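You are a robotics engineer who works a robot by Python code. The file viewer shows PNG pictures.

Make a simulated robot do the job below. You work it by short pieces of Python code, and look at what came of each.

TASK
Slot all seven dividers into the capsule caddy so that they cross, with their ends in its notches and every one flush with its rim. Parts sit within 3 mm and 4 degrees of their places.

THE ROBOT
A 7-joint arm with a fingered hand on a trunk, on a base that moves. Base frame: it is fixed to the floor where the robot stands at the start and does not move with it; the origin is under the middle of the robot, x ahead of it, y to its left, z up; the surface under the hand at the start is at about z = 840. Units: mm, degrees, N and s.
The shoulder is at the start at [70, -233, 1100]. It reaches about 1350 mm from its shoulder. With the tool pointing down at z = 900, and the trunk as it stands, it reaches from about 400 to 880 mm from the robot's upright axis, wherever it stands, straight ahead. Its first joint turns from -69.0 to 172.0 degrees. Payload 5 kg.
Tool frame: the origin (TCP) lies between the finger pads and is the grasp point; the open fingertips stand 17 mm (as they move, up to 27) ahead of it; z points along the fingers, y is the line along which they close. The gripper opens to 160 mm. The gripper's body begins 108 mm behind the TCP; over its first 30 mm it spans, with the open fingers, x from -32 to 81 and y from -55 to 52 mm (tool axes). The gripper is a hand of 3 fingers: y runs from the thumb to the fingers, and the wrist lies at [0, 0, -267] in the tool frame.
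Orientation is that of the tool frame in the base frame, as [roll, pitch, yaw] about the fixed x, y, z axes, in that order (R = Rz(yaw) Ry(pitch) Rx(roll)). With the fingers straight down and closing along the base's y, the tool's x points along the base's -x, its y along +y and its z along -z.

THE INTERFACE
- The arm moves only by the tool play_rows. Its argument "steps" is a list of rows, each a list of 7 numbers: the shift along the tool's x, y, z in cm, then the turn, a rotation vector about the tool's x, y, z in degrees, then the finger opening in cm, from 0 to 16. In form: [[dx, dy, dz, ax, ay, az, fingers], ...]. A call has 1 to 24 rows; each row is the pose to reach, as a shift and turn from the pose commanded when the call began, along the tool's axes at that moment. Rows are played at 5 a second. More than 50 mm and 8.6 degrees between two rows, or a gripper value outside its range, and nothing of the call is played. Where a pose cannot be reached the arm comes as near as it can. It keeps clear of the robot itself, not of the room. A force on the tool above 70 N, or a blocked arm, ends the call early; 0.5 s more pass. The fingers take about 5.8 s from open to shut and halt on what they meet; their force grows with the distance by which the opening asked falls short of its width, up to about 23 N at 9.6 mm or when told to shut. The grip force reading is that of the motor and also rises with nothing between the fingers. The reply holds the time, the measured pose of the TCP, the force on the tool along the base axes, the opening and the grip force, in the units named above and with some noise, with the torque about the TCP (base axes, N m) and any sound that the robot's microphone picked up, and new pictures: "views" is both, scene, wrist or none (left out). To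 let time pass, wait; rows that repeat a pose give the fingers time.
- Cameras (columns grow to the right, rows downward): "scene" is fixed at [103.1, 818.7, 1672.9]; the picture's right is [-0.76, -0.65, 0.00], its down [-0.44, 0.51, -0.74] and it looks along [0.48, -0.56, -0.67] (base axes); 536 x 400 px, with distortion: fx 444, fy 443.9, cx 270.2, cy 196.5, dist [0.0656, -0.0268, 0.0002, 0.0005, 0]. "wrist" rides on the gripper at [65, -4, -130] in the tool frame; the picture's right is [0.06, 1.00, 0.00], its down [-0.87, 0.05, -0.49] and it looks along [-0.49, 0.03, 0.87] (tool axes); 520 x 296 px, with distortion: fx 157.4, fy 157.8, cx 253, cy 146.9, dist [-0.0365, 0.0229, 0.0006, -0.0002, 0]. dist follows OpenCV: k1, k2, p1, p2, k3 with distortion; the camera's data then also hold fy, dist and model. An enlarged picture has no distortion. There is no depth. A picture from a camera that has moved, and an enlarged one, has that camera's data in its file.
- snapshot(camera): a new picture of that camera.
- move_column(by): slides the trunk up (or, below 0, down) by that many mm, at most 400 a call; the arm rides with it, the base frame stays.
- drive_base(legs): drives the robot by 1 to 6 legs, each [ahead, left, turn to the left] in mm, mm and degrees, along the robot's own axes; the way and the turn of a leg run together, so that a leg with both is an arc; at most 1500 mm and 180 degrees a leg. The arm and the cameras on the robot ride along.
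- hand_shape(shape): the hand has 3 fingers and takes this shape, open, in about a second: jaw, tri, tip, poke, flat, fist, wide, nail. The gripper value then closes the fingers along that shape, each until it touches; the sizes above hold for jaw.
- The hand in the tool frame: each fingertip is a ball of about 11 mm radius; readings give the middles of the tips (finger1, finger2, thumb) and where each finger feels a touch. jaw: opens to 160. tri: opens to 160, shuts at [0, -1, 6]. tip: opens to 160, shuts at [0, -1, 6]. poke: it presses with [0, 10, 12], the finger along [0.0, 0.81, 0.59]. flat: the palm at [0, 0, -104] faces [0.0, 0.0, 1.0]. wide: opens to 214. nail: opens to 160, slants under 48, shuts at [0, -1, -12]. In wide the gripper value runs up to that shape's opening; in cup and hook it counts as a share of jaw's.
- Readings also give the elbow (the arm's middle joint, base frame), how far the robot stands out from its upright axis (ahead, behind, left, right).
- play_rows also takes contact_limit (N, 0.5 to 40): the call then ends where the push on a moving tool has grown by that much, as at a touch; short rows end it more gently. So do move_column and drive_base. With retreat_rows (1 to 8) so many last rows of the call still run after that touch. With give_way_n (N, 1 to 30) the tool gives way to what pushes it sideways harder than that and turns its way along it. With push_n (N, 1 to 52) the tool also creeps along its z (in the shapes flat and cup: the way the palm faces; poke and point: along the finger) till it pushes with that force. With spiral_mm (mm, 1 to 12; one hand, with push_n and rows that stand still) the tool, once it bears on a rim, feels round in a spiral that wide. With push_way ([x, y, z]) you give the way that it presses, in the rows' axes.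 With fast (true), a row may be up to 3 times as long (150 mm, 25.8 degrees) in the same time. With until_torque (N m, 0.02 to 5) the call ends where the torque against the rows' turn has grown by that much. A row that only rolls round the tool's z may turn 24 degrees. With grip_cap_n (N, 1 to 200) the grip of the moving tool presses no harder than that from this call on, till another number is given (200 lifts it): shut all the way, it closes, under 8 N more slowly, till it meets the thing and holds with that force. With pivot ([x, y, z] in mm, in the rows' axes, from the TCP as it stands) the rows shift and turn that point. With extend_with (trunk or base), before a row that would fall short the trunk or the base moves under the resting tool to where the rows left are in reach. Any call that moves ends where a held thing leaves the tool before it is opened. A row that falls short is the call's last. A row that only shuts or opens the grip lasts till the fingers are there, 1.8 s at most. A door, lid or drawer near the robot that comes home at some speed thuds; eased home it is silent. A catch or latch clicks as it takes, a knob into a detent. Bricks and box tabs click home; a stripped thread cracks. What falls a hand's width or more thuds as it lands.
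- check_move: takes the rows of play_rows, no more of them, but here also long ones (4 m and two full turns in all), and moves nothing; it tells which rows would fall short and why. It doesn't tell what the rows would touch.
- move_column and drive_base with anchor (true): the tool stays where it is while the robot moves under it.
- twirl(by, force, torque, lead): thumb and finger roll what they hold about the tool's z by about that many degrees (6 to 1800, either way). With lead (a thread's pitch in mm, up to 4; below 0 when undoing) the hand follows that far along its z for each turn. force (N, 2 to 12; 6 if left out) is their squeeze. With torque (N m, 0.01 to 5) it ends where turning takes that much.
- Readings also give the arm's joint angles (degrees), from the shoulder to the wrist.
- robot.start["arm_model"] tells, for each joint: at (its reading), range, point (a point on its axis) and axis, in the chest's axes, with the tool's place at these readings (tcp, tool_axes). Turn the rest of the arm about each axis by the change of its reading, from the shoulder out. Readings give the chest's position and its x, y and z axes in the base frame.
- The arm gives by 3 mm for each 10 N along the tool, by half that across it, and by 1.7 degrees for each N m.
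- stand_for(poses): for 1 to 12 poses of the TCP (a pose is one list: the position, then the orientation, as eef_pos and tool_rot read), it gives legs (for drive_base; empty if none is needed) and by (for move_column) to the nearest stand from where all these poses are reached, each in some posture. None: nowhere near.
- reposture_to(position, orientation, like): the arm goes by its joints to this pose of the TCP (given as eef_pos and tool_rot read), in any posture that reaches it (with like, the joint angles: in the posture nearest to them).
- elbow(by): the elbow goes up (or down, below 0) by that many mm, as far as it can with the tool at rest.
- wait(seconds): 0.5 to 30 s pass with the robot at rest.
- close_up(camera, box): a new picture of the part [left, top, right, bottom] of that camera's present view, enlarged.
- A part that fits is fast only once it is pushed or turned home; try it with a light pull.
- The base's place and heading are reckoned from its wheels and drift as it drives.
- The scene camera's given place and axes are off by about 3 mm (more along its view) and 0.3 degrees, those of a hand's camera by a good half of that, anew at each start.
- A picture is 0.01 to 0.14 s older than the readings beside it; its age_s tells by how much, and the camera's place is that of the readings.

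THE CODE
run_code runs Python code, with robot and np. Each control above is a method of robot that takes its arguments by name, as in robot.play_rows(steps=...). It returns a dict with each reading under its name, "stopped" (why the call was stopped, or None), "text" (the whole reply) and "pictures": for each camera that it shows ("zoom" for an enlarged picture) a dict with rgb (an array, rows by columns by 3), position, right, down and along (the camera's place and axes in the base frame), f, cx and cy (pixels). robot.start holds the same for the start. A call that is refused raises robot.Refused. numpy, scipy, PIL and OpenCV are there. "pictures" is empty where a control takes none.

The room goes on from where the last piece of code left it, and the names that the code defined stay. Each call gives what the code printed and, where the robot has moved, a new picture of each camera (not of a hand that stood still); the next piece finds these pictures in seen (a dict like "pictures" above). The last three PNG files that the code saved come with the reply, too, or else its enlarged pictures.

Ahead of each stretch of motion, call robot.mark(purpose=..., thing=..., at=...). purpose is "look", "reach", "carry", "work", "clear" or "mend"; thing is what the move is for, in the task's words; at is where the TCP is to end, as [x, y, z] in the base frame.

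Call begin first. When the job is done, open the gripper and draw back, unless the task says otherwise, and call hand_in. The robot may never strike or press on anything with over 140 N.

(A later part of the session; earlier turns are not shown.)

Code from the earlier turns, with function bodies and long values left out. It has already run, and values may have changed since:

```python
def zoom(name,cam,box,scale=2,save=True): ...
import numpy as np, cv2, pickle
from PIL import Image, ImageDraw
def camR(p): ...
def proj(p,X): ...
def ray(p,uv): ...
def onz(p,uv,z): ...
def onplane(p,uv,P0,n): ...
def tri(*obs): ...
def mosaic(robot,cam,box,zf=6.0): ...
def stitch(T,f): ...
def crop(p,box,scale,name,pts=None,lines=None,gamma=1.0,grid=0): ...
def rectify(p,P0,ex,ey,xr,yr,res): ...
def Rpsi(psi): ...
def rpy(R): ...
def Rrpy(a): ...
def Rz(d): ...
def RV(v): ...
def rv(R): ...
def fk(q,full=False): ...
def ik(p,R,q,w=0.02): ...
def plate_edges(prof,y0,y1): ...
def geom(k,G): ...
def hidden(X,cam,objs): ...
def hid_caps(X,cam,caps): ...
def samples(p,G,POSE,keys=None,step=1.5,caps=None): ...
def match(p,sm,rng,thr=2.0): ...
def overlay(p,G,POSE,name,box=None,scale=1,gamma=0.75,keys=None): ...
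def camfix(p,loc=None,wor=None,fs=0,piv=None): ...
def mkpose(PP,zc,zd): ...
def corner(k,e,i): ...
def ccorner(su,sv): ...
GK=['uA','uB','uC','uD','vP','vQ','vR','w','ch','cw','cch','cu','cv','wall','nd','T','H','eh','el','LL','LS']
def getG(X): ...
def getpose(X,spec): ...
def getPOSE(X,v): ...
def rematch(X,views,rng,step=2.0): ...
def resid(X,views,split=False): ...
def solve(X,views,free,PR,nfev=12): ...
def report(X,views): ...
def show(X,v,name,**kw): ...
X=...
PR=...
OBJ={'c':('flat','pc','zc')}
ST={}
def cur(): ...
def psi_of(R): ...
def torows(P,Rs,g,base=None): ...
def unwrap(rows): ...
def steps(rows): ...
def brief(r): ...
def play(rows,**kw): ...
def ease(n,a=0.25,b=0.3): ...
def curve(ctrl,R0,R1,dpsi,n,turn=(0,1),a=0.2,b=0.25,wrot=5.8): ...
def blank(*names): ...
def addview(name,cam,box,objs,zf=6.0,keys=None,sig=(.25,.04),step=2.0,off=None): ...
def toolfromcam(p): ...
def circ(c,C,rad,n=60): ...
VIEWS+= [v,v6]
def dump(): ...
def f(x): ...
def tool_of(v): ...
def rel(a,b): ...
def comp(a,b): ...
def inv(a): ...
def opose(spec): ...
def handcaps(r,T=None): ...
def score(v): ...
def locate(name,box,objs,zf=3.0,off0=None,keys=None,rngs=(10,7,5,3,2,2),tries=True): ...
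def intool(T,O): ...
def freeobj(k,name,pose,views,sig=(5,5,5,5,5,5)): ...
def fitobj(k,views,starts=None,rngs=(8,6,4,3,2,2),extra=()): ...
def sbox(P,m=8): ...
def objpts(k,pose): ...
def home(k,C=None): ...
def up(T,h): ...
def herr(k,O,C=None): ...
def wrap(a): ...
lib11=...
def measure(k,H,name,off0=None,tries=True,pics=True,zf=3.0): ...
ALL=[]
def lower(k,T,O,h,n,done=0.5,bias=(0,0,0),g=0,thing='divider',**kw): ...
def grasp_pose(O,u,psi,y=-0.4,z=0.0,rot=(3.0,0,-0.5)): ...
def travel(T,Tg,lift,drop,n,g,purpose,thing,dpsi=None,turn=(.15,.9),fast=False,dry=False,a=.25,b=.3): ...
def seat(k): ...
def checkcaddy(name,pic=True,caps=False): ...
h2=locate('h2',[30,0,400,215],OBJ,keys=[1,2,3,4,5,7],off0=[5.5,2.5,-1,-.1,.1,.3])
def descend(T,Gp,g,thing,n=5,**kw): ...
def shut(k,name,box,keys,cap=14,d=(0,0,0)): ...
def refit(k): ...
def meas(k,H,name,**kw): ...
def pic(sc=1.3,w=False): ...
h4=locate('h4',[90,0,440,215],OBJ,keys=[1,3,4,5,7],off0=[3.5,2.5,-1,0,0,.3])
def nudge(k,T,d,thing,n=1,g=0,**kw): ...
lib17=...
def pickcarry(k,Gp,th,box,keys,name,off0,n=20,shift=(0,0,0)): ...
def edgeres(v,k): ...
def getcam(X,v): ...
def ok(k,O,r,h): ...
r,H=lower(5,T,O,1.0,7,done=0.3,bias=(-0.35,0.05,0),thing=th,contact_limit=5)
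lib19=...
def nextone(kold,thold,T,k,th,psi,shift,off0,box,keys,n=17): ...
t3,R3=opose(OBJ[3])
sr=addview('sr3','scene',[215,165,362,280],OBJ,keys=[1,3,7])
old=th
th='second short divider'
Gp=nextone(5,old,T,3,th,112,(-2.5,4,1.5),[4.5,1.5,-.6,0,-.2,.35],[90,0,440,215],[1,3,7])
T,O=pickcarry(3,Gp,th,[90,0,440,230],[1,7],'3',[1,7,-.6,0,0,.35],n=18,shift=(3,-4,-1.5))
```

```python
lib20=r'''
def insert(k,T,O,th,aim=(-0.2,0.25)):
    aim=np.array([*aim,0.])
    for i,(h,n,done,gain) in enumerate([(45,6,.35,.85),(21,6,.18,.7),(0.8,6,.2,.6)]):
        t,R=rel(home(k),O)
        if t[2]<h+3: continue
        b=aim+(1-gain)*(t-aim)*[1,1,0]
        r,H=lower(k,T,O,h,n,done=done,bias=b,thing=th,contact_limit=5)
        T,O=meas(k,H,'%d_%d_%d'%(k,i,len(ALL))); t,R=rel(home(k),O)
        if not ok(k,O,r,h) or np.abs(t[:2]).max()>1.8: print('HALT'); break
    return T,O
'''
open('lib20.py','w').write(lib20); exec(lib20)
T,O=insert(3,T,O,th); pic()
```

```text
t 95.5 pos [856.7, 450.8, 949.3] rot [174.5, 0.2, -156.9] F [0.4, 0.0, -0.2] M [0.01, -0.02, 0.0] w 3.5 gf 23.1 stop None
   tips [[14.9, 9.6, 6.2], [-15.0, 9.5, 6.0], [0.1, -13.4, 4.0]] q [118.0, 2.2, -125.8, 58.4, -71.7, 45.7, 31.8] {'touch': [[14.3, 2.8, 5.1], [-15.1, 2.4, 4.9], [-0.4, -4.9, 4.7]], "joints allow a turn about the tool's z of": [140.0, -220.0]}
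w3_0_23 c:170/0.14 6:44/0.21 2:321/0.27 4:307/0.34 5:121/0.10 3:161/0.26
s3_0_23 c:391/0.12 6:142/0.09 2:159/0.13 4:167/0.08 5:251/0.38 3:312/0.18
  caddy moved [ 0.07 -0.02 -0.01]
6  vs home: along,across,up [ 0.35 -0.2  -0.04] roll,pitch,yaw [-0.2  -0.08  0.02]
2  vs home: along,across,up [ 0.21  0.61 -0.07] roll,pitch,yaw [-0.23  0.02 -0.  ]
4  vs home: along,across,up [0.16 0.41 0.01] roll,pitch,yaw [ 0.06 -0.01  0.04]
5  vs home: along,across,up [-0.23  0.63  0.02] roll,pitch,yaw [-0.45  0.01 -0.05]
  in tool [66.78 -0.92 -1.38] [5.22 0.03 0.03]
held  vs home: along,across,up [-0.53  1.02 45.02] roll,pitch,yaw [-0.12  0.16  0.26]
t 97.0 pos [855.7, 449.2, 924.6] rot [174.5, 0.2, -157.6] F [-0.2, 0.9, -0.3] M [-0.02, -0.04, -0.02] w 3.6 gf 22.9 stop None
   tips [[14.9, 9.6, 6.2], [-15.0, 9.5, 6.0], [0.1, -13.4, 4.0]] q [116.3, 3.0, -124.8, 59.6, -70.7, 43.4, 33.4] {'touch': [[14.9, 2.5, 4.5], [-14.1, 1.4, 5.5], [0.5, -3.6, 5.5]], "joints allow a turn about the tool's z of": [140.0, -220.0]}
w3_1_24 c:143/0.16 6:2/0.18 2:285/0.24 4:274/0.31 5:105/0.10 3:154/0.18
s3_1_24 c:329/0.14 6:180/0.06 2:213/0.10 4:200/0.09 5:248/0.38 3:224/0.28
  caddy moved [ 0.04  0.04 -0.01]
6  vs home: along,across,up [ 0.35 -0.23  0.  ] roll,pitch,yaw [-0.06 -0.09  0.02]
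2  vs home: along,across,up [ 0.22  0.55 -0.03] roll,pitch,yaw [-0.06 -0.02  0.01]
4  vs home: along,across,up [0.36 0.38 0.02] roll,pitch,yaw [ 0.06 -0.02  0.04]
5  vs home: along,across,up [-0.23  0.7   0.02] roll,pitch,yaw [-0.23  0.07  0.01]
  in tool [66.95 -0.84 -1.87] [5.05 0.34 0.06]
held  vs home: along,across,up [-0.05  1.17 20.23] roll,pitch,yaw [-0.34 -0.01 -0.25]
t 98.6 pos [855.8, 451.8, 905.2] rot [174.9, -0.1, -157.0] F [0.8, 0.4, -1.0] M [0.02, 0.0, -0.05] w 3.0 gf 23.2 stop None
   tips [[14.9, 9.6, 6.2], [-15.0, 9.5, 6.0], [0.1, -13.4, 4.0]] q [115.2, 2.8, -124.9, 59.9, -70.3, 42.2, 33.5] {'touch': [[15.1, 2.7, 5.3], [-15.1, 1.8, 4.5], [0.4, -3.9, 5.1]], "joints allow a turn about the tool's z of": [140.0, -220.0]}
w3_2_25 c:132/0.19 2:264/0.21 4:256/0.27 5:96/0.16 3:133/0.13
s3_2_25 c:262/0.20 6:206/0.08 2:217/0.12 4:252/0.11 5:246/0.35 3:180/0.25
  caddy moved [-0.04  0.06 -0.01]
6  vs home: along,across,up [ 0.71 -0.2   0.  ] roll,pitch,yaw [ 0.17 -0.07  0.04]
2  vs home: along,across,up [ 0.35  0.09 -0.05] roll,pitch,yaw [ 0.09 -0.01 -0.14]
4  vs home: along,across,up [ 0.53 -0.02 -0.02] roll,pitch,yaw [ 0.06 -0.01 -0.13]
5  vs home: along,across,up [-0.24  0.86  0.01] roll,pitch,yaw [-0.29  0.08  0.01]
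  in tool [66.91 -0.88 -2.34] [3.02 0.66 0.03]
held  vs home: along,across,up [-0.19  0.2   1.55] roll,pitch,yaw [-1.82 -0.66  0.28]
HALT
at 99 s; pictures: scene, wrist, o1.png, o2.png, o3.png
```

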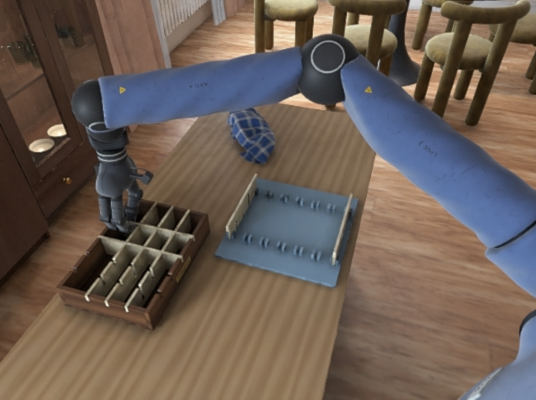

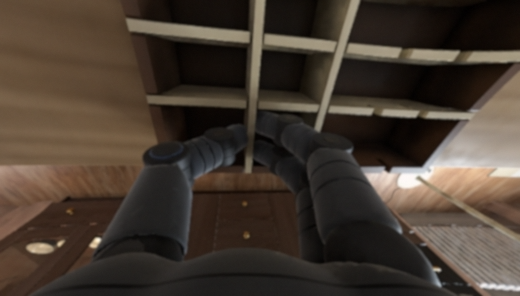

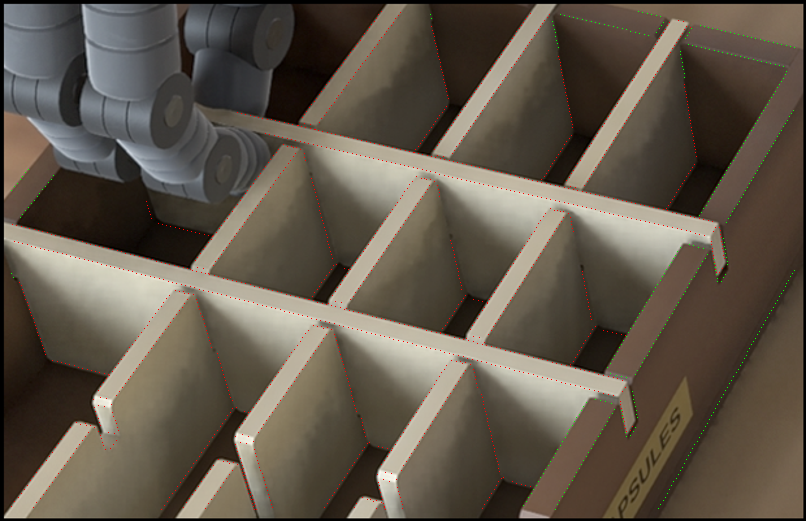

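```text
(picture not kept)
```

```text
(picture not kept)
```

```python
lib21=r'''
def release(k,T,O,th,level=True):
    t,R=rel(home(k),O); e=rv(R); rows=[]
    if level and (abs(e[1])>0.35 or t[2]>1.3):
        Tn=comp(comp(home(k),(np.array([t[0],t[1],0.2]),RV([e[0]*.5,0,e[2]]))),inv(rel(T,O))); rows=torows([Tn[0]],[Tn[1]],0,base=T)
    rows=rows+[(rows[-1][:6] if rows else [0]*6)+[1.3]]
    robot.mark(purpose='clear',thing=th,at=list(map(float,cur()[0]))); r=play(rows)
    Tn=comp(T,(np.array(rows[-1][:3])*10,RV(rows[-1][3:6])))
    return meas(k,rel(Tn,home(k)),'%d_rel%d'%(k,len(ALL)))
def nextone(kold,T,k,th,psi,shift,off0,box,keys,n=17):
    Gp=grasp_pose(opose(OBJ[k]),-68.0,psi,y=-0.7,z=-1.2,rot=(4.4,0,0.2))
    Tg=up(Gp,33); Tg=(Tg[0]+shift,Tg[1])
    r=travel(T,Tg,(26,64),32,n,13,'reach',th,turn=(.12,.92),a=.22,b=.27); assert not r['stopped']
    seat(kold); checkcaddy('k%d'%kold)
    h=locate('h%d'%k,box,OBJ,keys=keys,off0=off0)
    print('grasp target in tool',rel(ST['T'],Gp)[0],rv(rel(ST['T'],Gp)[1]))
    show(X,h,'o1.png',scale=1); blank('o3.png'); return Gp
'''
open('lib21.py','w').write(lib21); exec(lib21)
T,O=release(3,T,O,th); pic(w=True)
```

```text
t 100.0 pos [854.9, 451.3, 904.5] rot [175.9, 0.6, -157.0] F [-0.6, -0.2, 0.1] M [0.02, -0.01, -0.02] w 13.5 gf 0.2 stop None
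   tips [[15.1, 15.7, 6.0], [-14.2, 16.5, 6.9], [-0.6, -17.9, 4.4]] q [115.4, 3.1, -124.4, 61.0, -69.9, 40.7, 34.4] {"joints allow a turn about the tool's z of": [140.0, -220.0]}
w3_rel26 c:136/0.17 2:253/0.21 4:243/0.28 5:94/0.15 3:190/0.09
s3_rel26 c:251/0.19 6:187/0.07 2:215/0.12 4:248/0.11 5:244/0.34 3:182/0.19
  caddy moved [-0.01  0.01  0.01]
6  vs home: along,across,up [ 0.76 -0.16  0.  ] roll,pitch,yaw [ 0.36 -0.08  0.04]
2  vs home: along,across,up [ 0.37  0.09 -0.04] roll,pitch,yaw [ 0.14 -0.03 -0.15]
4  vs home: along,across,up [ 0.54  0.03 -0.02] roll,pitch,yaw [ 0.05 -0.03 -0.15]
5  vs home: along,across,up [-0.22  0.86  0.03] roll,pitch,yaw [-0.3   0.07 -0.01]
  in tool [67.13 -1.49 -2.28] [0.62 0.77 0.09]
held  vs home: along,across,up [-0.35  0.19  0.33] roll,pitch,yaw [-3.46  0.01  0.24]
at 100 s; pictures: scene, wrist, o1.png, o2.png, o3.png
```

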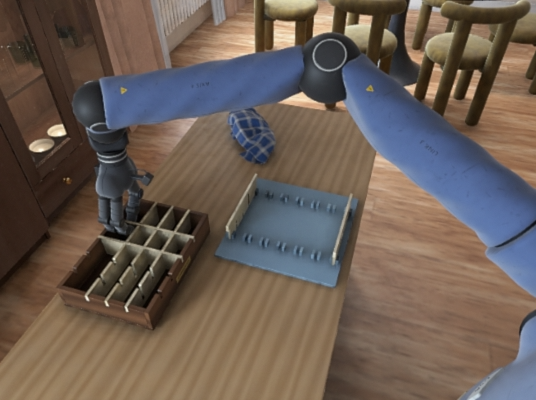

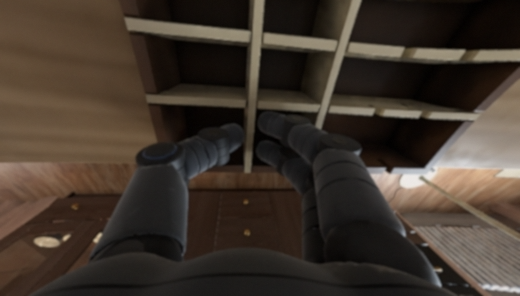

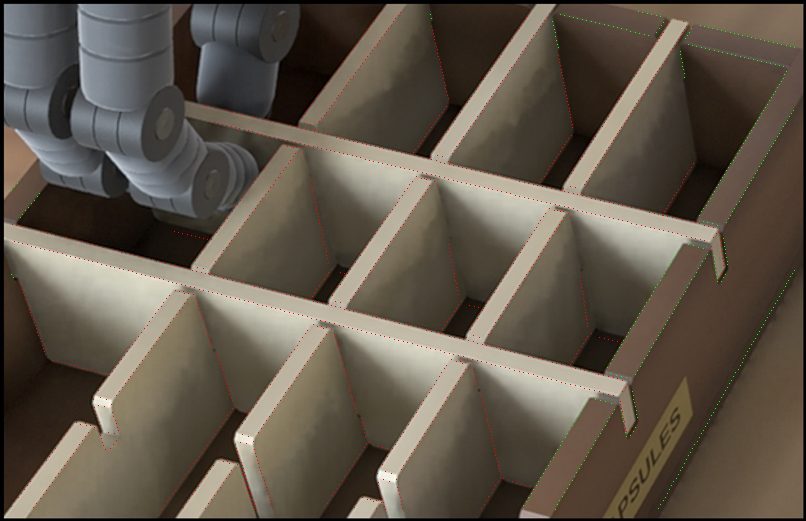

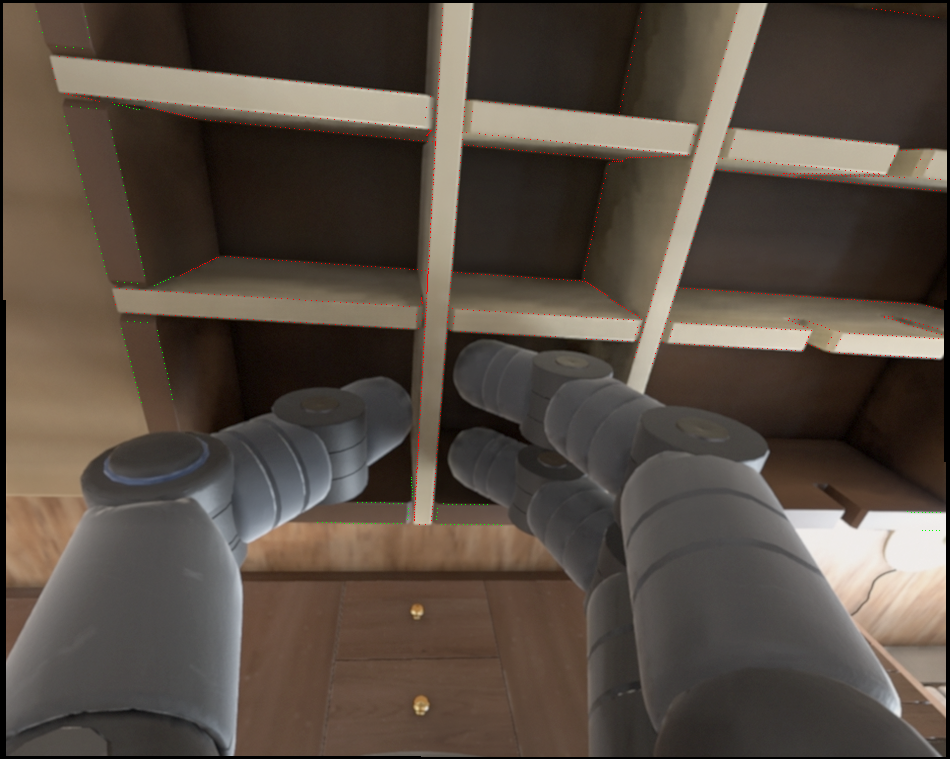

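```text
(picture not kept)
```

```python
lib22=r'''
def getG(X):
    g=dict(zip(GK,X['G'])); g['cH']=60.; g['bot']=True; return g
'''
exec(lib22); open('lib22.py','w').write(lib22)
Gs=X['G'].copy(); sg_=np.full(len(GK),1e-3); sg_[GK.index('H')]=3; PR['G']=(Gs.copy(),sg_)
pc=X['pc'].copy(); vs=[VIEWS[0],VIEWS[4],VIEWS[6],h2,h4]
for rng in (3,2,2): rematch(X,vs,rng); solve(X,vs,['G'],PR,4)
print('H',getG(X)['H'])
w,s=ST['w'],ST['s']; O=fitobj(3,[w,s],starts=[[0,0,0,a,0,0] for a in (-3,-1.5,0,1.5)],rngs=(4,3,2,2),extra=[w['off']]); T,O=refit(3)
a=np.array(show(X,w,None,box=(380,0,530,550),scale=2.2,gamma=.8)); b=np.array(crop(w['p'],(380,0,530,550),2.2,None))
Image.fromarray(np.hstack([a,b])).save('o1.png'); show(X,s,'o2.png',scale=2); blank('o3.png')
```

```text
H 55.824843334890765
w3_rel26 c:136/0.20 2:365/0.22 4:351/0.30 5:121/0.20 3:236/0.10
s3_rel26 c:251/0.20 6:211/0.09 2:253/0.14 4:278/0.10 5:260/0.34 3:183/0.19
  obj 3 moved (own axes) [-0.01  0.78  0.04] [-3.34 -0.13  0.24] sd [0.16 0.07 0.07 0.07 0.06 0.03]
w3_rel26 c:135/0.15 2:364/0.14 4:352/0.23 5:121/0.16 3:236/0.09
s3_rel26 c:251/0.19 6:215/0.07 2:254/0.11 4:278/0.11 5:258/0.28 3:183/0.19
  caddy moved [ 0.   -0.01  0.  ]
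6  vs home: along,across,up [ 0.71 -0.16  0.  ] roll,pitch,yaw [ 0.06 -0.05  0.06]
2  vs home: along,across,up [ 0.36  0.11 -0.06] roll,pitch,yaw [ 0.02  0.   -0.13]
4  vs home: along,across,up [ 0.55  0.03 -0.03] roll,pitch,yaw [ 0.1  -0.02 -0.15]
5  vs home: along,across,up [-0.23  0.8   0.06] roll,pitch,yaw [-0.09  0.08  0.  ]
  in tool [67.16 -1.48 -2.21] [0.62 0.71 0.1 ]
held  vs home: along,across,up [-0.34  0.17  0.36] roll,pitch,yaw [-3.47  0.01  0.23]
at 100 s; pictures: o1.png, o2.png, o3.png
```

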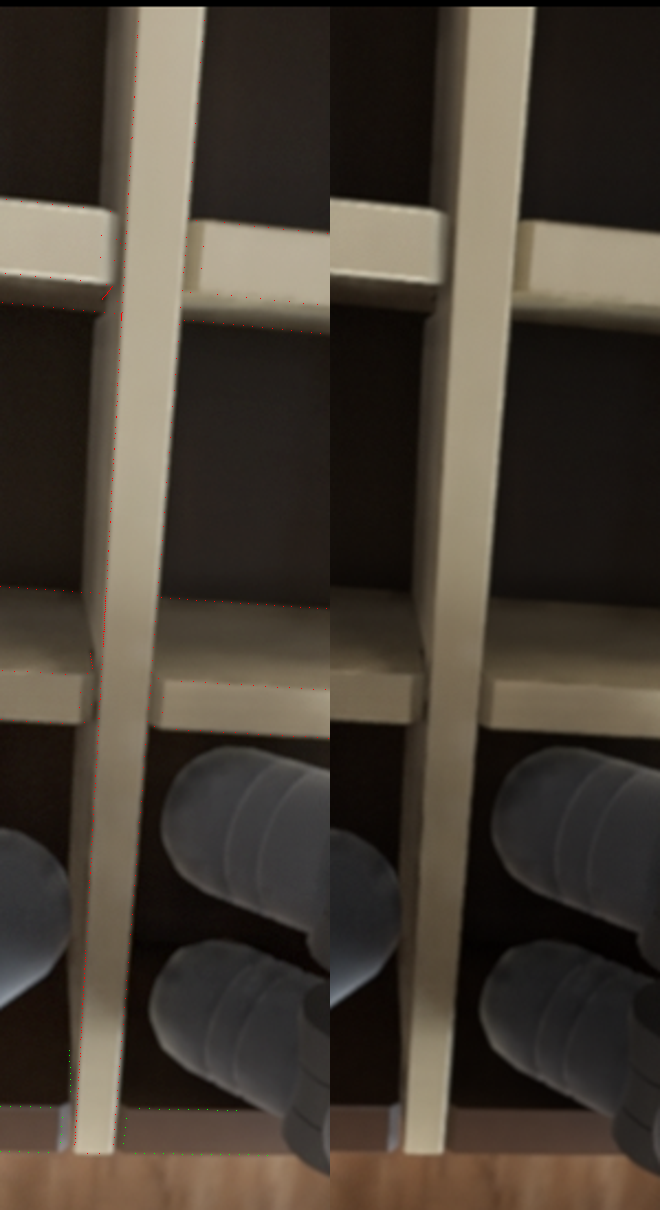

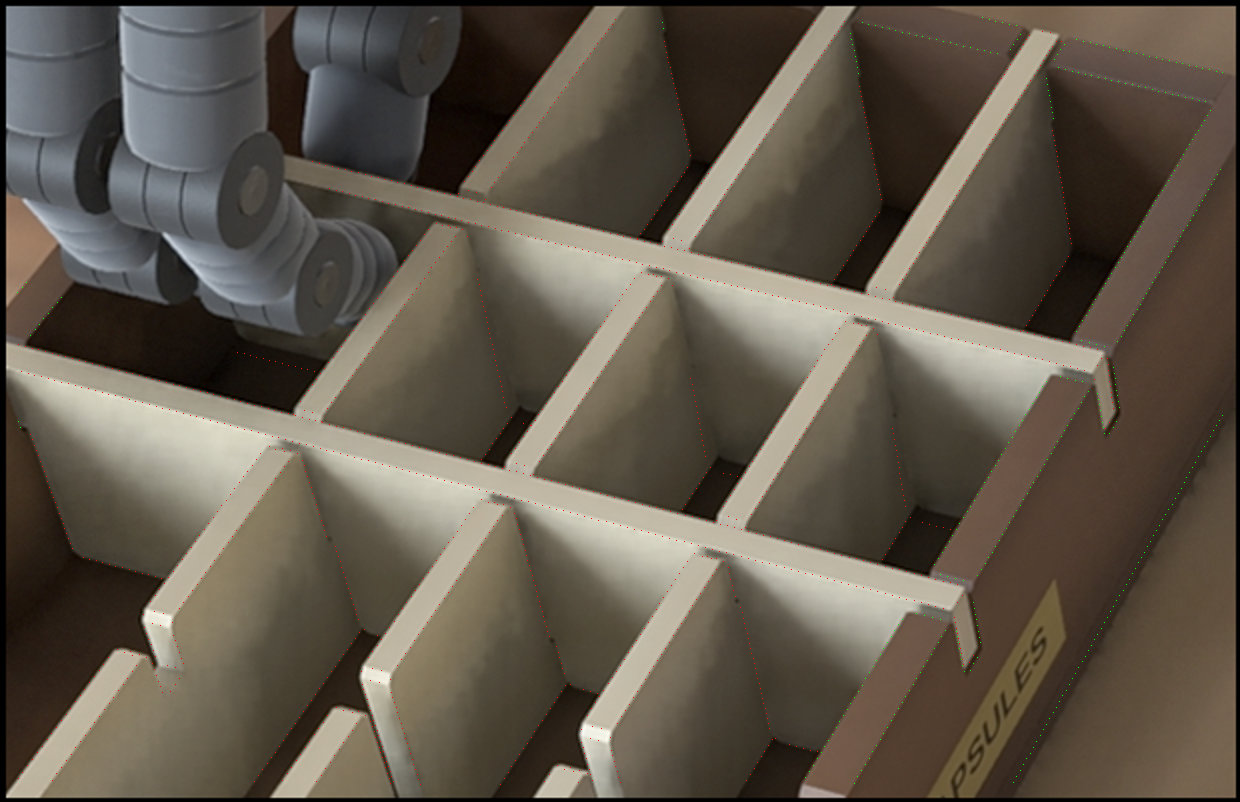

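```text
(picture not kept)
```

```python
PR[w['objs'][3][1]]=(np.zeros(6),np.array([2,2,2,1,1,1.]))
O=fitobj(3,[w,s],starts=[np.zeros(6)],rngs=(3,2,2),extra=[w['off']]); T,O=refit(3); t,e=herr(3,O)
lib11=lib11.replace("sig=(3,3,3,3,3,3)","sig=(2,2,2,1,1,1)").replace("((2,0),(-2,0),(0,1),(0,-1))","((.7,0),(-.7,0),(0,.7),(0,-.7))").replace("O=fitobj(k,[w,s],starts=st,","O=fitobj(k,[w,s],starts=st,rngs=(5,4,3,2,2),"); exec(lib11)
lib17=lib17.replace('54.7+15','56+14'); exec(lib17)
assert abs(e[0])<1.5 and abs(t[2])<0.8
th='third short divider'
Gp=nextone(3,T,1,th,-68,(-5,1,1.5),[8,4,-.2,0,.05,.35],[30,0,400,215],[1,7])
```

```text
w3_rel26 c:136/0.15 2:364/0.15 4:352/0.23 5:121/0.16 3:190/0.19
s3_rel26 c:251/0.19 6:232/0.08 2:257/0.11 4:282/0.11 5:258/0.28 3:183/0.21
  obj 3 moved (own axes) [-0.14  0.73  0.03] [-1.24 -0.1   0.26] sd [0.14 0.06 0.07 0.11 0.07 0.03]
w3_rel26 c:136/0.17 2:364/0.14 4:353/0.23 5:121/0.16 3:236/0.10
s3_rel26 c:249/0.18 6:228/0.07 2:253/0.11 4:278/0.11 5:258/0.28 3:183/0.19
  caddy moved [ 0.   -0.01  0.  ]
6  vs home: along,across,up [ 0.68 -0.16  0.  ] roll,pitch,yaw [ 0.07 -0.02  0.07]
2  vs home: along,across,up [ 0.36  0.11 -0.06] roll,pitch,yaw [ 0.02 -0.01 -0.14]
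4  vs home: along,across,up [ 0.54  0.04 -0.03] roll,pitch,yaw [ 0.1  -0.03 -0.16]
5  vs home: along,across,up [-0.23  0.79  0.07] roll,pitch,yaw [-0.09  0.08 -0.  ]
  in tool [67.16 -1.48 -2.22] [0.63 0.71 0.1 ]
held  vs home: along,across,up [-0.33  0.14  0.37] roll,pitch,yaw [-3.45 -0.    0.22]
  vs home: along,across,up [-0.33  0.14  0.37] roll,pitch,yaw [-3.45 -0.    0.22]
Traceback (most recent call last):
  File "code58", line 6, in <module>
    assert abs(e[0])<1.5 and abs(t[2])<0.8
           ^^^^^^^^^^^^^^^^^^^^^^^^^^^^^^^
AssertionError
at 100 s; pictures: none, as the robot has not moved
```

```python
c=getcam(X,s); Hm=home(3)
for uv in [(930,511),(725,458),(280,348)]:
    P_=onz(c,(np.array(uv)+.5)/2-.5,X['zc'][0]-55.8); print('bottom edge, along/across (+3.03):',(Hm[1].T@(P_-Hm[0]))[:2]+[0,3.03])
lib23=r'''
def rematch(X,views,rng,step=2.0):
    g=getG(X)
    for v in views:
        if 'sm' not in v['p']: v['p']['sm']=cv2.GaussianBlur(v['p']['rgb'].astype(np.float32),(0,0),0.8)
        c=getcam(X,v); PO=getPOSE(X,v); sm=samples(c,g,PO,v.get('keys'),step=v.get('step',step),caps=v.get('caps'))
        if v['cam']=='wrist':
            for k,a in sm.items():
                if k=='c': continue
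                R,t=PO[k]
                if abs((c['position']-t)@R[:,1])<25:   # side face seen at a grazing angle: use only what is lit, near or above the rim
                    a['use']=a['use']&(a['X'][:,2]>X['zd'][0]-6)
        v['m']=match(c,sm,rng)
'''
open('lib23.py','w').write(lib23); exec(lib23)
O=fitobj(3,[w,s],starts=[np.zeros(6)],rngs=(3,2,2),extra=[w['off']]); T,O=refit(3); t,e=herr(3,O); show(X,s,'o1.png',scale=2); blank('o2.png','o3.png')
```

```text
bottom edge, along/across (+3.03): [62.5   0.71]
bottom edge, along/across (+3.03): [15.78  1.06]
bottom edge, along/across (+3.03): [-88.05   0.57]
w3_rel26 c:136/0.17 2:364/0.15 4:184/0.30 5:121/0.16 3:138/0.15
s3_rel26 c:246/0.17 6:240/0.07 2:258/0.11 4:288/0.11 5:259/0.28 3:190/0.19
  obj 3 moved (own axes) [-0.21  0.7   0.02] [ 0.55 -0.07  0.25] sd [0.17 0.07 0.08 0.18 0.1  0.04]
w3_rel26 c:136/0.17 2:365/0.15 4:184/0.29 5:121/0.15 3:138/0.15
s3_rel26 c:251/0.19 6:240/0.08 2:259/0.11 4:286/0.10 5:258/0.29 3:186/0.20
  caddy moved [-0.01  0.03 -0.  ]
6  vs home: along,across,up [ 0.68 -0.16  0.  ] roll,pitch,yaw [ 0.07 -0.02  0.07]
2  vs home: along,across,up [ 0.39  0.11 -0.07] roll,pitch,yaw [ 0.06  0.   -0.13]
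4  vs home: along,across,up [ 0.54  0.03 -0.01] roll,pitch,yaw [ 0.02 -0.01 -0.15]
5  vs home: along,across,up [-0.23  0.84  0.05] roll,pitch,yaw [-0.09  0.09  0.01]
  in tool [67.   -1.48 -2.17] [4.45 0.7  0.06]
held  vs home: along,across,up [-0.49  0.18  0.26] roll,pitch,yaw [0.37 0.07 0.24]
  vs home: along,across,up [-0.49  0.18  0.26] roll,pitch,yaw [0.37 0.07 0.24]
at 100 s; pictures: o1.png, o2.png, o3.png
```

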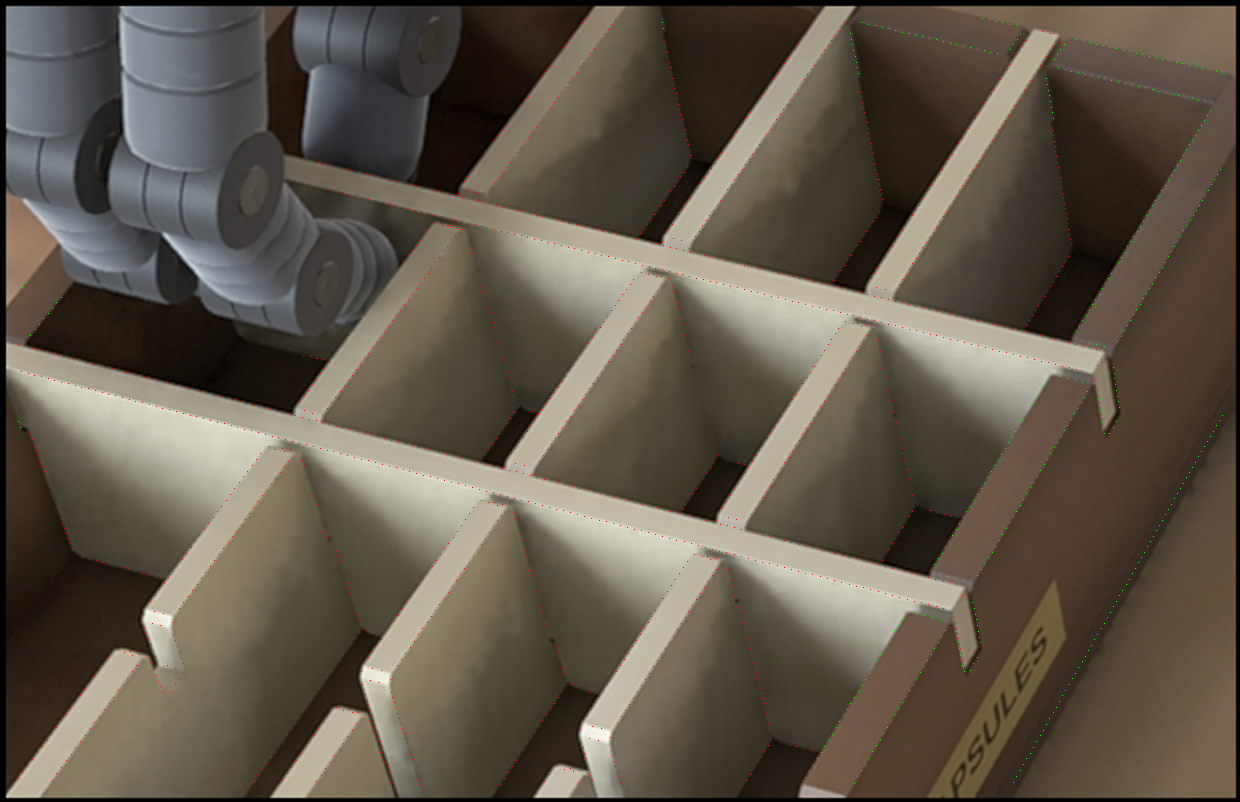

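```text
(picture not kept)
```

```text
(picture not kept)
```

```python
th='third short divider'
Gp=nextone(3,T,1,th,-68,(-5,1,1.5),[8,4,-.2,0,.05,.35],[30,0,400,215],[1,7])
```

```text
dpsi -90.8 steps [30.51  7.62]
every row is in reach
t 103.8 pos [722.7, 146.2, 935.7] rot [175.6, 0.2, 112.0] F [-0.2, 0.2, 0.8] M [-0.06, 0.0, 0.01] w 14.0 gf 0.1 stop None
   tips [[14.5, 17.4, 6.0], [-14.2, 16.5, 6.9], [-0.6, -17.9, 4.4]] q [126.4, 37.0, -123.7, 96.8, -72.7, 24.2, 123.7] {"joints allow a turn about the tool's z of": [50.0, -300.0]}
k3 c:1063/0.16 6:446/0.08 2:410/0.10 4:440/0.10 5:270/0.27 3:252/0.25
  caddy moved [ 0.09 -0.2  -0.01]
6  vs home: along,across,up [ 0.51 -0.18  0.  ] roll,pitch,yaw [0.05 0.01 0.07]
2  vs home: along,across,up [0.15 0.02 0.  ] roll,pitch,yaw [ 0.06 -0.01 -0.15]
4  vs home: along,across,up [ 0.32  0.   -0.  ] roll,pitch,yaw [ 0.05 -0.   -0.16]
5  vs home: along,across,up [-0.43  0.64 -0.  ] roll,pitch,yaw [-0.04 -0.03 -0.03]
3  vs home: along,across,up [-0.59  0.16 -0.  ] roll,pitch,yaw [ 0.38 -0.01  0.18]
h1 1:144/0.06 7:24/0.26
  tool [730.4  152.23 935.25] [175.78   0.12 112.33] off [ 7.52  5.58 -1.04 -0.17  0.17  0.4 ] minus reading [ 7.7   6.03 -0.45]
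grasp target in tool [-2.44 -0.63 34.13] [-0.18  0.13 -0.25]
at 104 s; pictures: scene, wrist, o2.png, o1.png, o3.png
```

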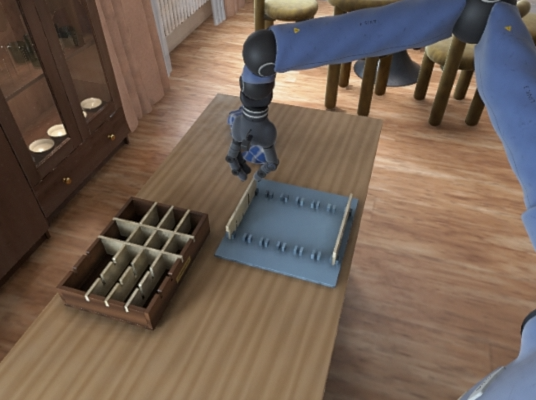

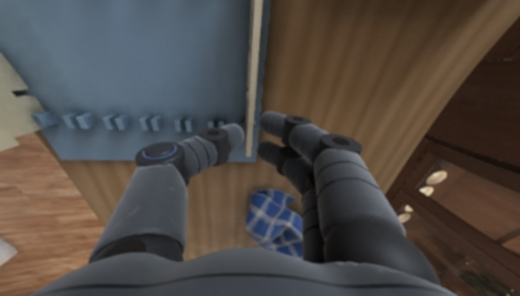

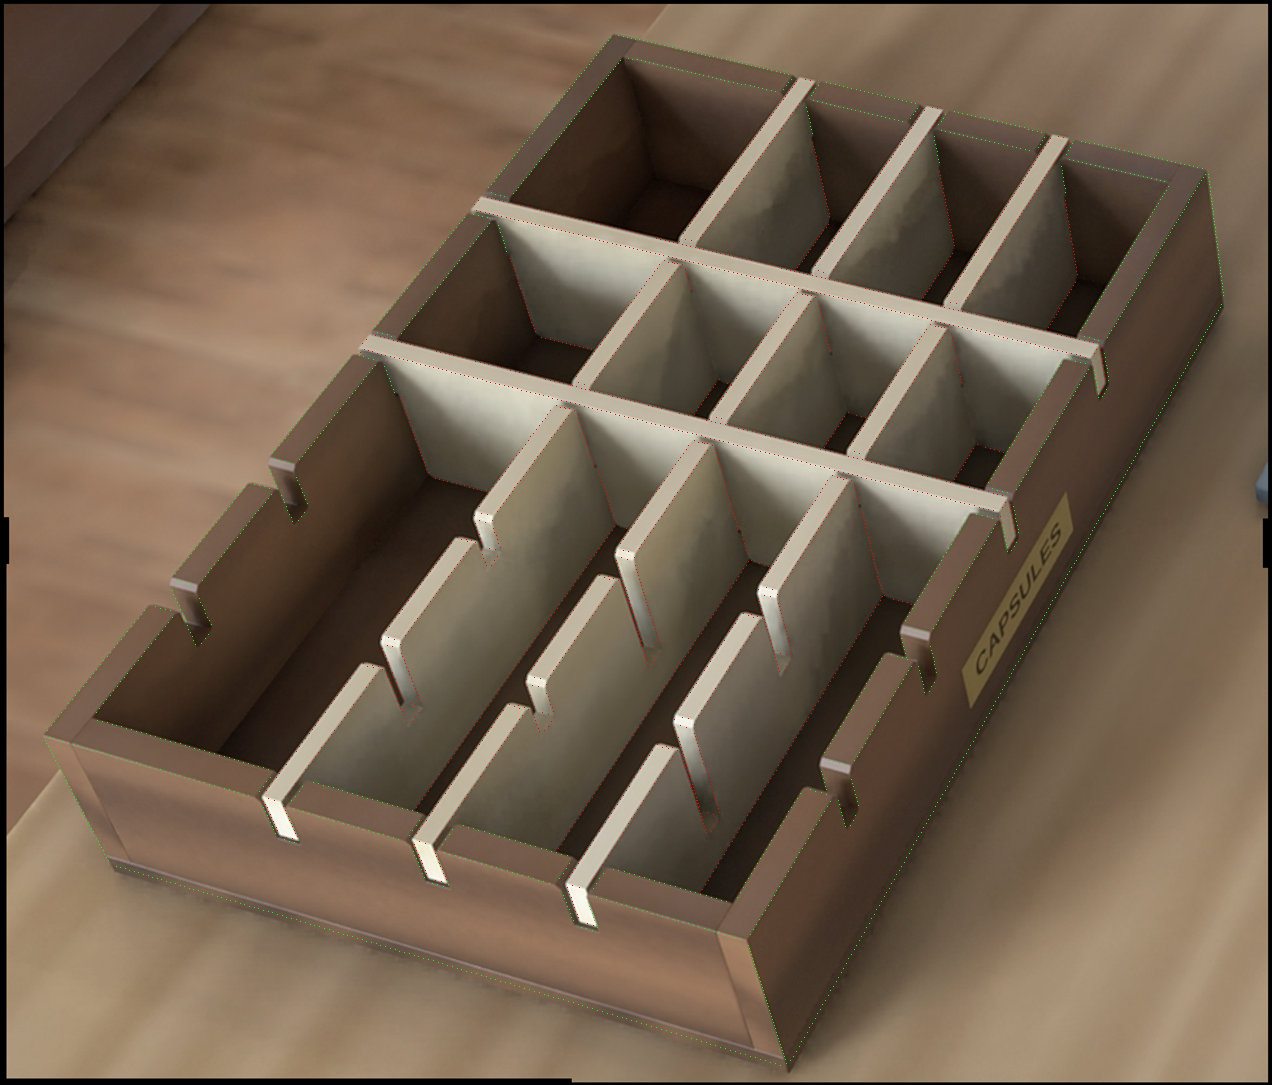

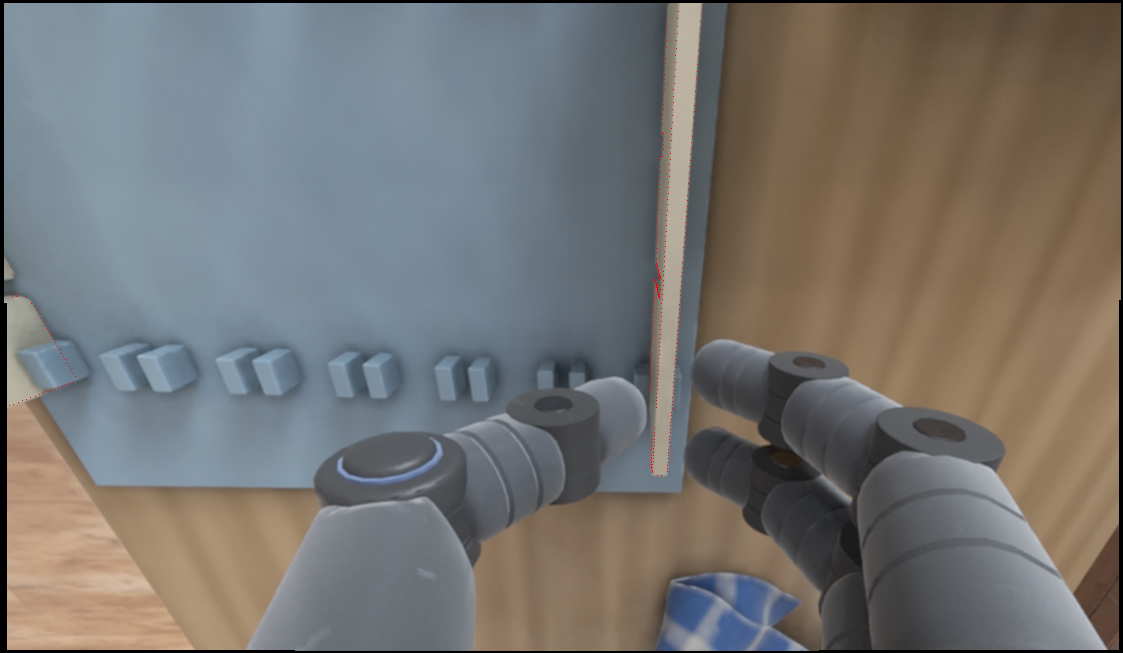

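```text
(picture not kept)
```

```python
lib24=r'''
def pickcarry(k,Gp,th,box,keys,name,off0,n=20,shift=(0,0,0)):
    r=descend(ST['T'],Gp,13,th,contact_limit=5); assert not r['stopped']
    g=locate('g'+name,box,OBJ,keys=keys+[k],tries=False); T=ST['T']; O=opose(OBJ[k]); t,e=intool(T,O); print(t,e)
    y0=t[1]-t[0]*np.radians(e[2]); z0=t[2]+t[0]*np.radians(e[1]); print('at grip y,z',y0,z0)
    if not(abs(y0+0.8)<1.7 and -3.3<z0<0.6 and abs(t[0]-68)<2.1):
        show(X,g,'o1.png'); raise RuntimeError('grasp off')
    return shutcarry(k,T,O,th,name,off0,n,shift)
def shutcarry(k,T,O,th,name,off0,n,shift,d=(0,0,0)):
    r=play([[*map(float,np.array(d)/10),0,0,0,0]],grip_cap_n=23); assert len(r.get('touch',[]))==3
    T=comp(T,(np.array(d,float),np.eye(3))); t,e=intool(T,O); H=(np.array([t[0],-0.5,t[2]-0.5]),RV([5.0,0,0.3])@np.diag([1,-1,-1.]))
    assert np.linalg.norm(rv(H[1].T@rel(T,O)[1]))<3
    Tg=up(comp(home(k),inv(H)),70); Tg=(Tg[0]+shift,Tg[1])
    r=travel(T,Tg,(50,110),38,n,0,'carry',th,turn=(.17,.92),a=.22,b=.27); assert not r['stopped']
    return meas(k,H,name+'h',off0=off0,tries=True)
'''
open('lib24.py','w').write(lib24); exec(lib24)
T,O=pickcarry(1,Gp,th,[0,0,400,230],[7],'1',[1,7,-.6,0,0,.35],n=19,shift=(5,-1,-.7)); pic(w=True)
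```

```text
t 105.8 pos [726.0, 143.9, 902.1] rot [175.6, 0.2, 112.0] F [-0.6, 0.3, 0.1] M [-0.01, -0.02, -0.02] w 14.0 gf 0.1 stop None
   tips [[14.5, 17.4, 6.0], [-14.2, 16.5, 6.9], [-0.6, -17.9, 4.4]] q [123.9, 37.5, -123.7, 97.2, -71.3, 21.8, 124.0] {"joints allow a turn about the tool's z of": [50.0, -300.0]}
g1 7:11/0.12 1:134/0.06
  tool [733.43 149.15 902.24] [175.63   0.06 112.31] off [ 7.04  4.46  0.57 -0.02 -0.05  0.37] minus reading [7.43 5.25 0.14]
[69.49 -0.61 -0.19] [ 4.37  0.06 -0.07]
at grip y,z -0.5237018075925337 -0.1156340027354514
t 106.9 pos [726.0, 143.8, 902.0] rot [175.6, 0.2, 112.0] F [-0.7, 0.0, -0.6] M [-0.03, 0.0, -0.03] w 0.7 gf 22.9 stop None
   tips [[15.2, 10.4, 6.3], [-14.4, 11.2, 7.0], [0.1, -11.6, 4.3]] q [123.9, 37.5, -123.7, 97.2, -71.4, 21.8, 124.0] {'mean force': [-0.15, 0.27, 0.18], 'touch': [[15.3, 1.8, 5.6], [-15.2, 2.6, 6.5], [-0.6, -2.2, 4.5]], "joints allow a turn about the tool's z of": [50.0, -300.0]}
dpsi 91.1 steps [36.98  7.54]
every row is in reach
t 111.1 pos [812.5, 557.9, 976.1] rot [174.5, -0.1, -156.4] F [-0.1, 0.0, -0.7] M [0.01, -0.04, 0.03] w 0.8 gf 22.7 stop None
   tips [[15.2, 10.4, 6.3], [-15.0, 9.9, 5.1], [0.2, -12.7, 3.7]] q [123.5, -5.1, -130.0, 62.1, -61.6, 52.8, 45.7] {'touch': [[14.6, 3.5, 6.1], [-14.7, 3.3, 6.4], [0.3, -3.4, 4.7]], "joints allow a turn about the tool's z of": [140.0, -240.0]}
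w1h c:177/0.18 6:123/0.17 2:360/0.20 4:194/0.35 5:209/0.19 3:218/0.23 1:197/0.43
s1h c:373/0.16 6:288/0.09 2:265/0.10 4:291/0.08 5:122/0.18 3:181/0.12 1:332/0.23
  caddy moved [-0.09  0.1   0.01]
6  vs home: along,across,up [ 0.53 -0.13 -0.04] roll,pitch,yaw [ 0.04 -0.01  0.07]
2  vs home: along,across,up [ 0.21  0.13 -0.02] roll,pitch,yaw [-0.08 -0.02 -0.14]
4  vs home: along,across,up [0.36 0.01 0.03] roll,pitch,yaw [ 0.02  0.01 -0.14]
5  vs home: along,across,up [-0.63  0.81 -0.11] roll,pitch,yaw [-0.26  0.03 -0.03]
3  vs home: along,across,up [-0.14  0.13  0.11] roll,pitch,yaw [0.42 0.19 0.24]
  in tool [68.62  0.19 -0.74] [ 5.17 -0.14  0.37]
held  vs home: along,across,up [ 1.13 -0.07 72.09] roll,pitch,yaw [-0.36 -0.01  0.37]
at 111 s; pictures: scene, wrist, o1.png, o2.png, o3.png
```

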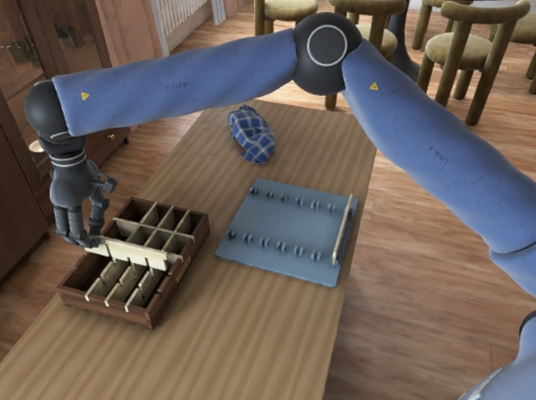

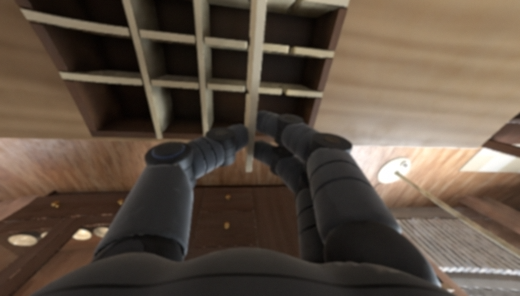

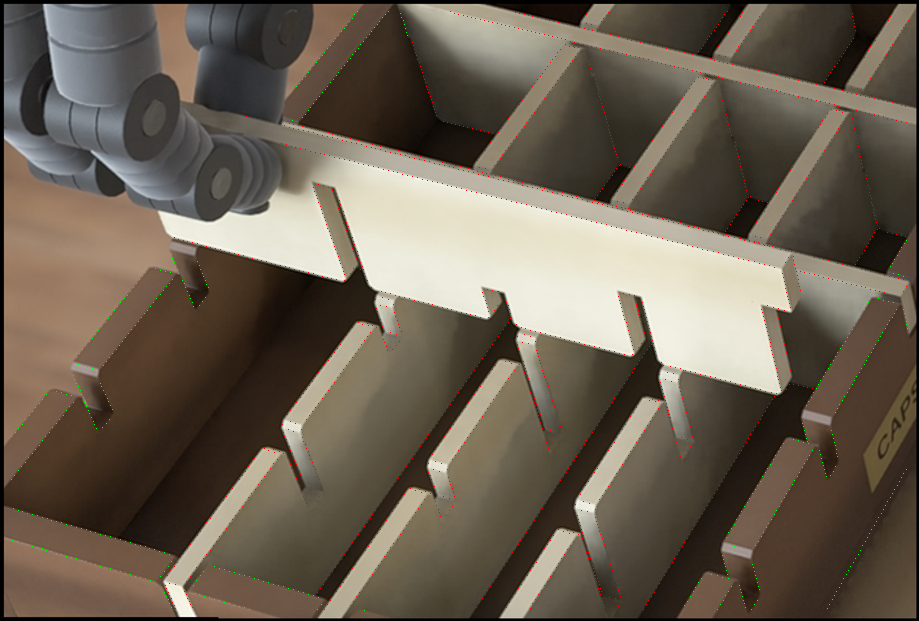

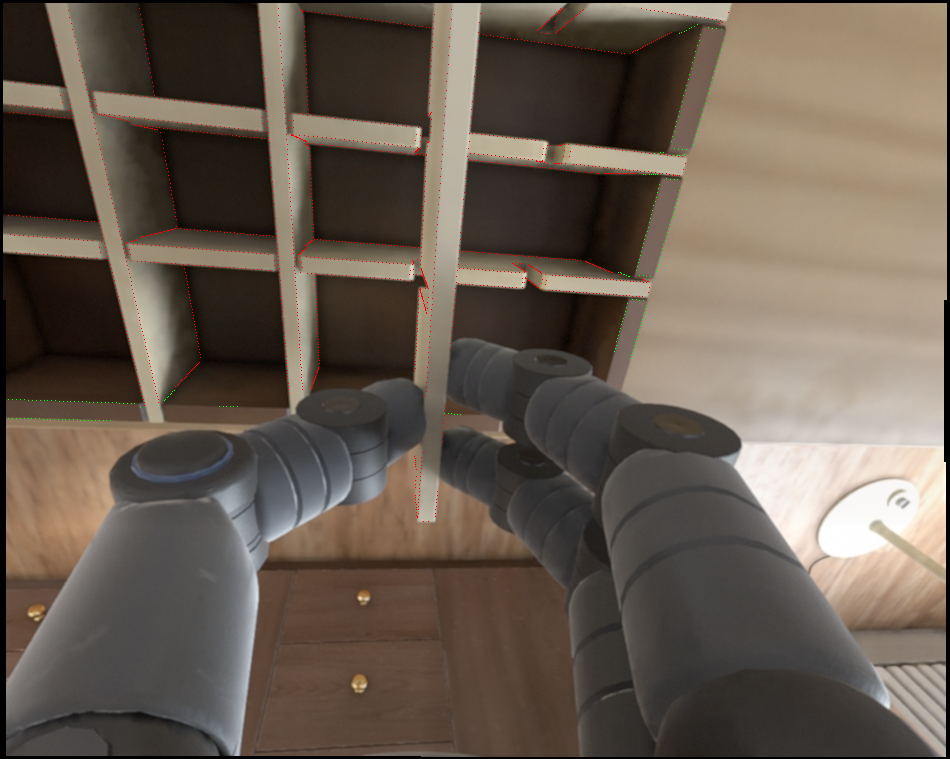

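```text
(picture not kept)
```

```python
T,O=insert(1,T,O,th,aim=(-0.05,0.25)); pic()
```

```text
t 112.8 pos [812.4, 557.2, 949.3] rot [175.1, 0.1, -156.9] F [0.1, 0.1, -0.1] M [0.04, 0.0, -0.01] w 0.8 gf 23.0 stop None
   tips [[15.2, 10.4, 6.3], [-15.0, 9.9, 5.1], [0.2, -12.7, 3.7]] q [121.8, -4.6, -129.2, 63.4, -61.1, 49.5, 47.2] {'touch': [[14.9, 3.5, 5.6], [-15.2, 3.0, 6.4], [0.2, -2.9, 5.3]], "joints allow a turn about the tool's z of": [140.0, -240.0]}
w1_0_28 c:136/0.21 6:32/0.12 2:330/0.14 4:182/0.26 5:177/0.21 3:197/0.22 1:150/0.21
s1_0_28 c:279/0.16 6:250/0.09 2:240/0.09 4:245/0.07 5:204/0.05 3:90/0.13 1:339/0.19
  caddy moved [-0.02  0.01  0.  ]
6  vs home: along,across,up [ 0.43 -0.16  0.01] roll,pitch,yaw [0.06 0.05 0.08]
2  vs home: along,across,up [ 0.22  0.14 -0.02] roll,pitch,yaw [-0.07 -0.02 -0.15]
4  vs home: along,across,up [0.34 0.01 0.05] roll,pitch,yaw [ 0.02  0.02 -0.14]
5  vs home: along,across,up [-0.42  0.74 -0.02] roll,pitch,yaw [-0.08  0.11  0.03]
3  vs home: along,across,up [-0.15  0.18  0.05] roll,pitch,yaw [0.47 0.21 0.27]
  in tool [68.82  0.22 -0.74] [ 5.06 -0.24  0.38]
held  vs home: along,across,up [ 0.42 -0.62 43.86] roll,pitch,yaw [ 0.17  0.43 -0.16]
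t 114.4 pos [812.3, 557.5, 924.8] rot [175.2, -0.3, -157.0] F [-0.7, -0.3, -0.6] M [-0.01, 0.01, -0.02] w 0.6 gf 23.0 stop None
   tips [[15.2, 10.4, 6.3], [-15.0, 9.9, 5.1], [0.8, -12.2, 5.8]] q [120.2, -4.6, -129.2, 63.4, -60.8, 48.4, 47.3] {'touch': [[15.0, 2.2, 6.5], [-15.2, 1.4, 6.5], [-0.1, -2.7, 4.5]], "joints allow a turn about the tool's z of": [140.0, -240.0]}
w1_1_29 c:119/0.15 2:313/0.20 4:181/0.25 5:133/0.16 3:130/0.27 1:120/0.15
s1_1_29 c:269/0.16 6:252/0.09 2:228/0.10 4:228/0.07 5:201/0.07 3:17/0.28 1:258/0.29
  caddy moved [ 0.01 -0.    0.  ]
6  vs home: along,across,up [0.35 0.27 0.  ] roll,pitch,yaw [-0.34  0.1   0.12]
2  vs home: along,across,up [0.22 0.12 0.01] roll,pitch,yaw [-0.08 -0.07 -0.18]
4  vs home: along,across,up [0.31 0.   0.06] roll,pitch,yaw [ 0.03 -0.04 -0.18]
5  vs home: along,across,up [-0.22  0.68  0.06] roll,pitch,yaw [ 0.03 -0.08 -0.12]
3  vs home: along,across,up [-0.49  0.21 -0.01] roll,pitch,yaw [ 0.5  -0.38 -0.23]
  in tool [69.04  0.16 -1.27] [ 4.82 -0.33  0.51]
held  vs home: along,across,up [-0.15  0.24 21.47] roll,pitch,yaw [ 0.08 -0.   -0.32]
t 116.0 pos [813.6, 558.8, 905.1] rot [174.8, -0.3, -156.6] F [-0.2, 0.1, -0.4] M [0.0, -0.02, 0.01] w 0.6 gf 23.0 stop None
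   tips [[15.2, 10.4, 6.3], [-15.0, 9.9, 5.1], [0.8, -12.2, 5.8]] q [119.3, -4.5, -129.7, 64.3, -58.9, 47.4, 48.2] {'touch': [[15.0, 2.7, 6.0], [-15.0, 1.5, 5.7], [-0.2, -3.6, 4.9]], "joints allow a turn about the tool's z of": [140.0, -240.0]}
w1_2_30 c:121/0.24 2:307/0.17 4:163/0.25 5:127/0.18 3:70/0.30 1:111/0.15
s1_2_30 c:302/0.16 6:243/0.08 2:214/0.10 4:231/0.09 5:163/0.19 3:13/0.40 1:198/0.22
  caddy moved [-0.01 -0.02 -0.01]
6  vs home: along,across,up [0.31 0.   0.  ] roll,pitch,yaw [0.05 0.22 0.14]
2  vs home: along,across,up [ 0.22  0.1  -0.01] roll,pitch,yaw [-0.04 -0.04 -0.17]
4  vs home: along,across,up [0.31 0.02 0.05] roll,pitch,yaw [ 0.03 -0.03 -0.16]
5  vs home: along,across,up [-0.17  0.64  0.07] roll,pitch,yaw [-0.   -0.29 -0.17]
3  vs home: along,across,up [-0.87  0.85 -0.01] roll,pitch,yaw [-0.23 -0.79 -0.17]
  in tool [68.8   0.16 -0.61] [ 4.82 -0.51  0.52]
held  vs home: along,across,up [-0.32 -0.24  0.55] roll,pitch,yaw [-0.15  0.17  0.19]
at 116 s; pictures: scene, wrist, o1.png, o2.png, o3.png
```

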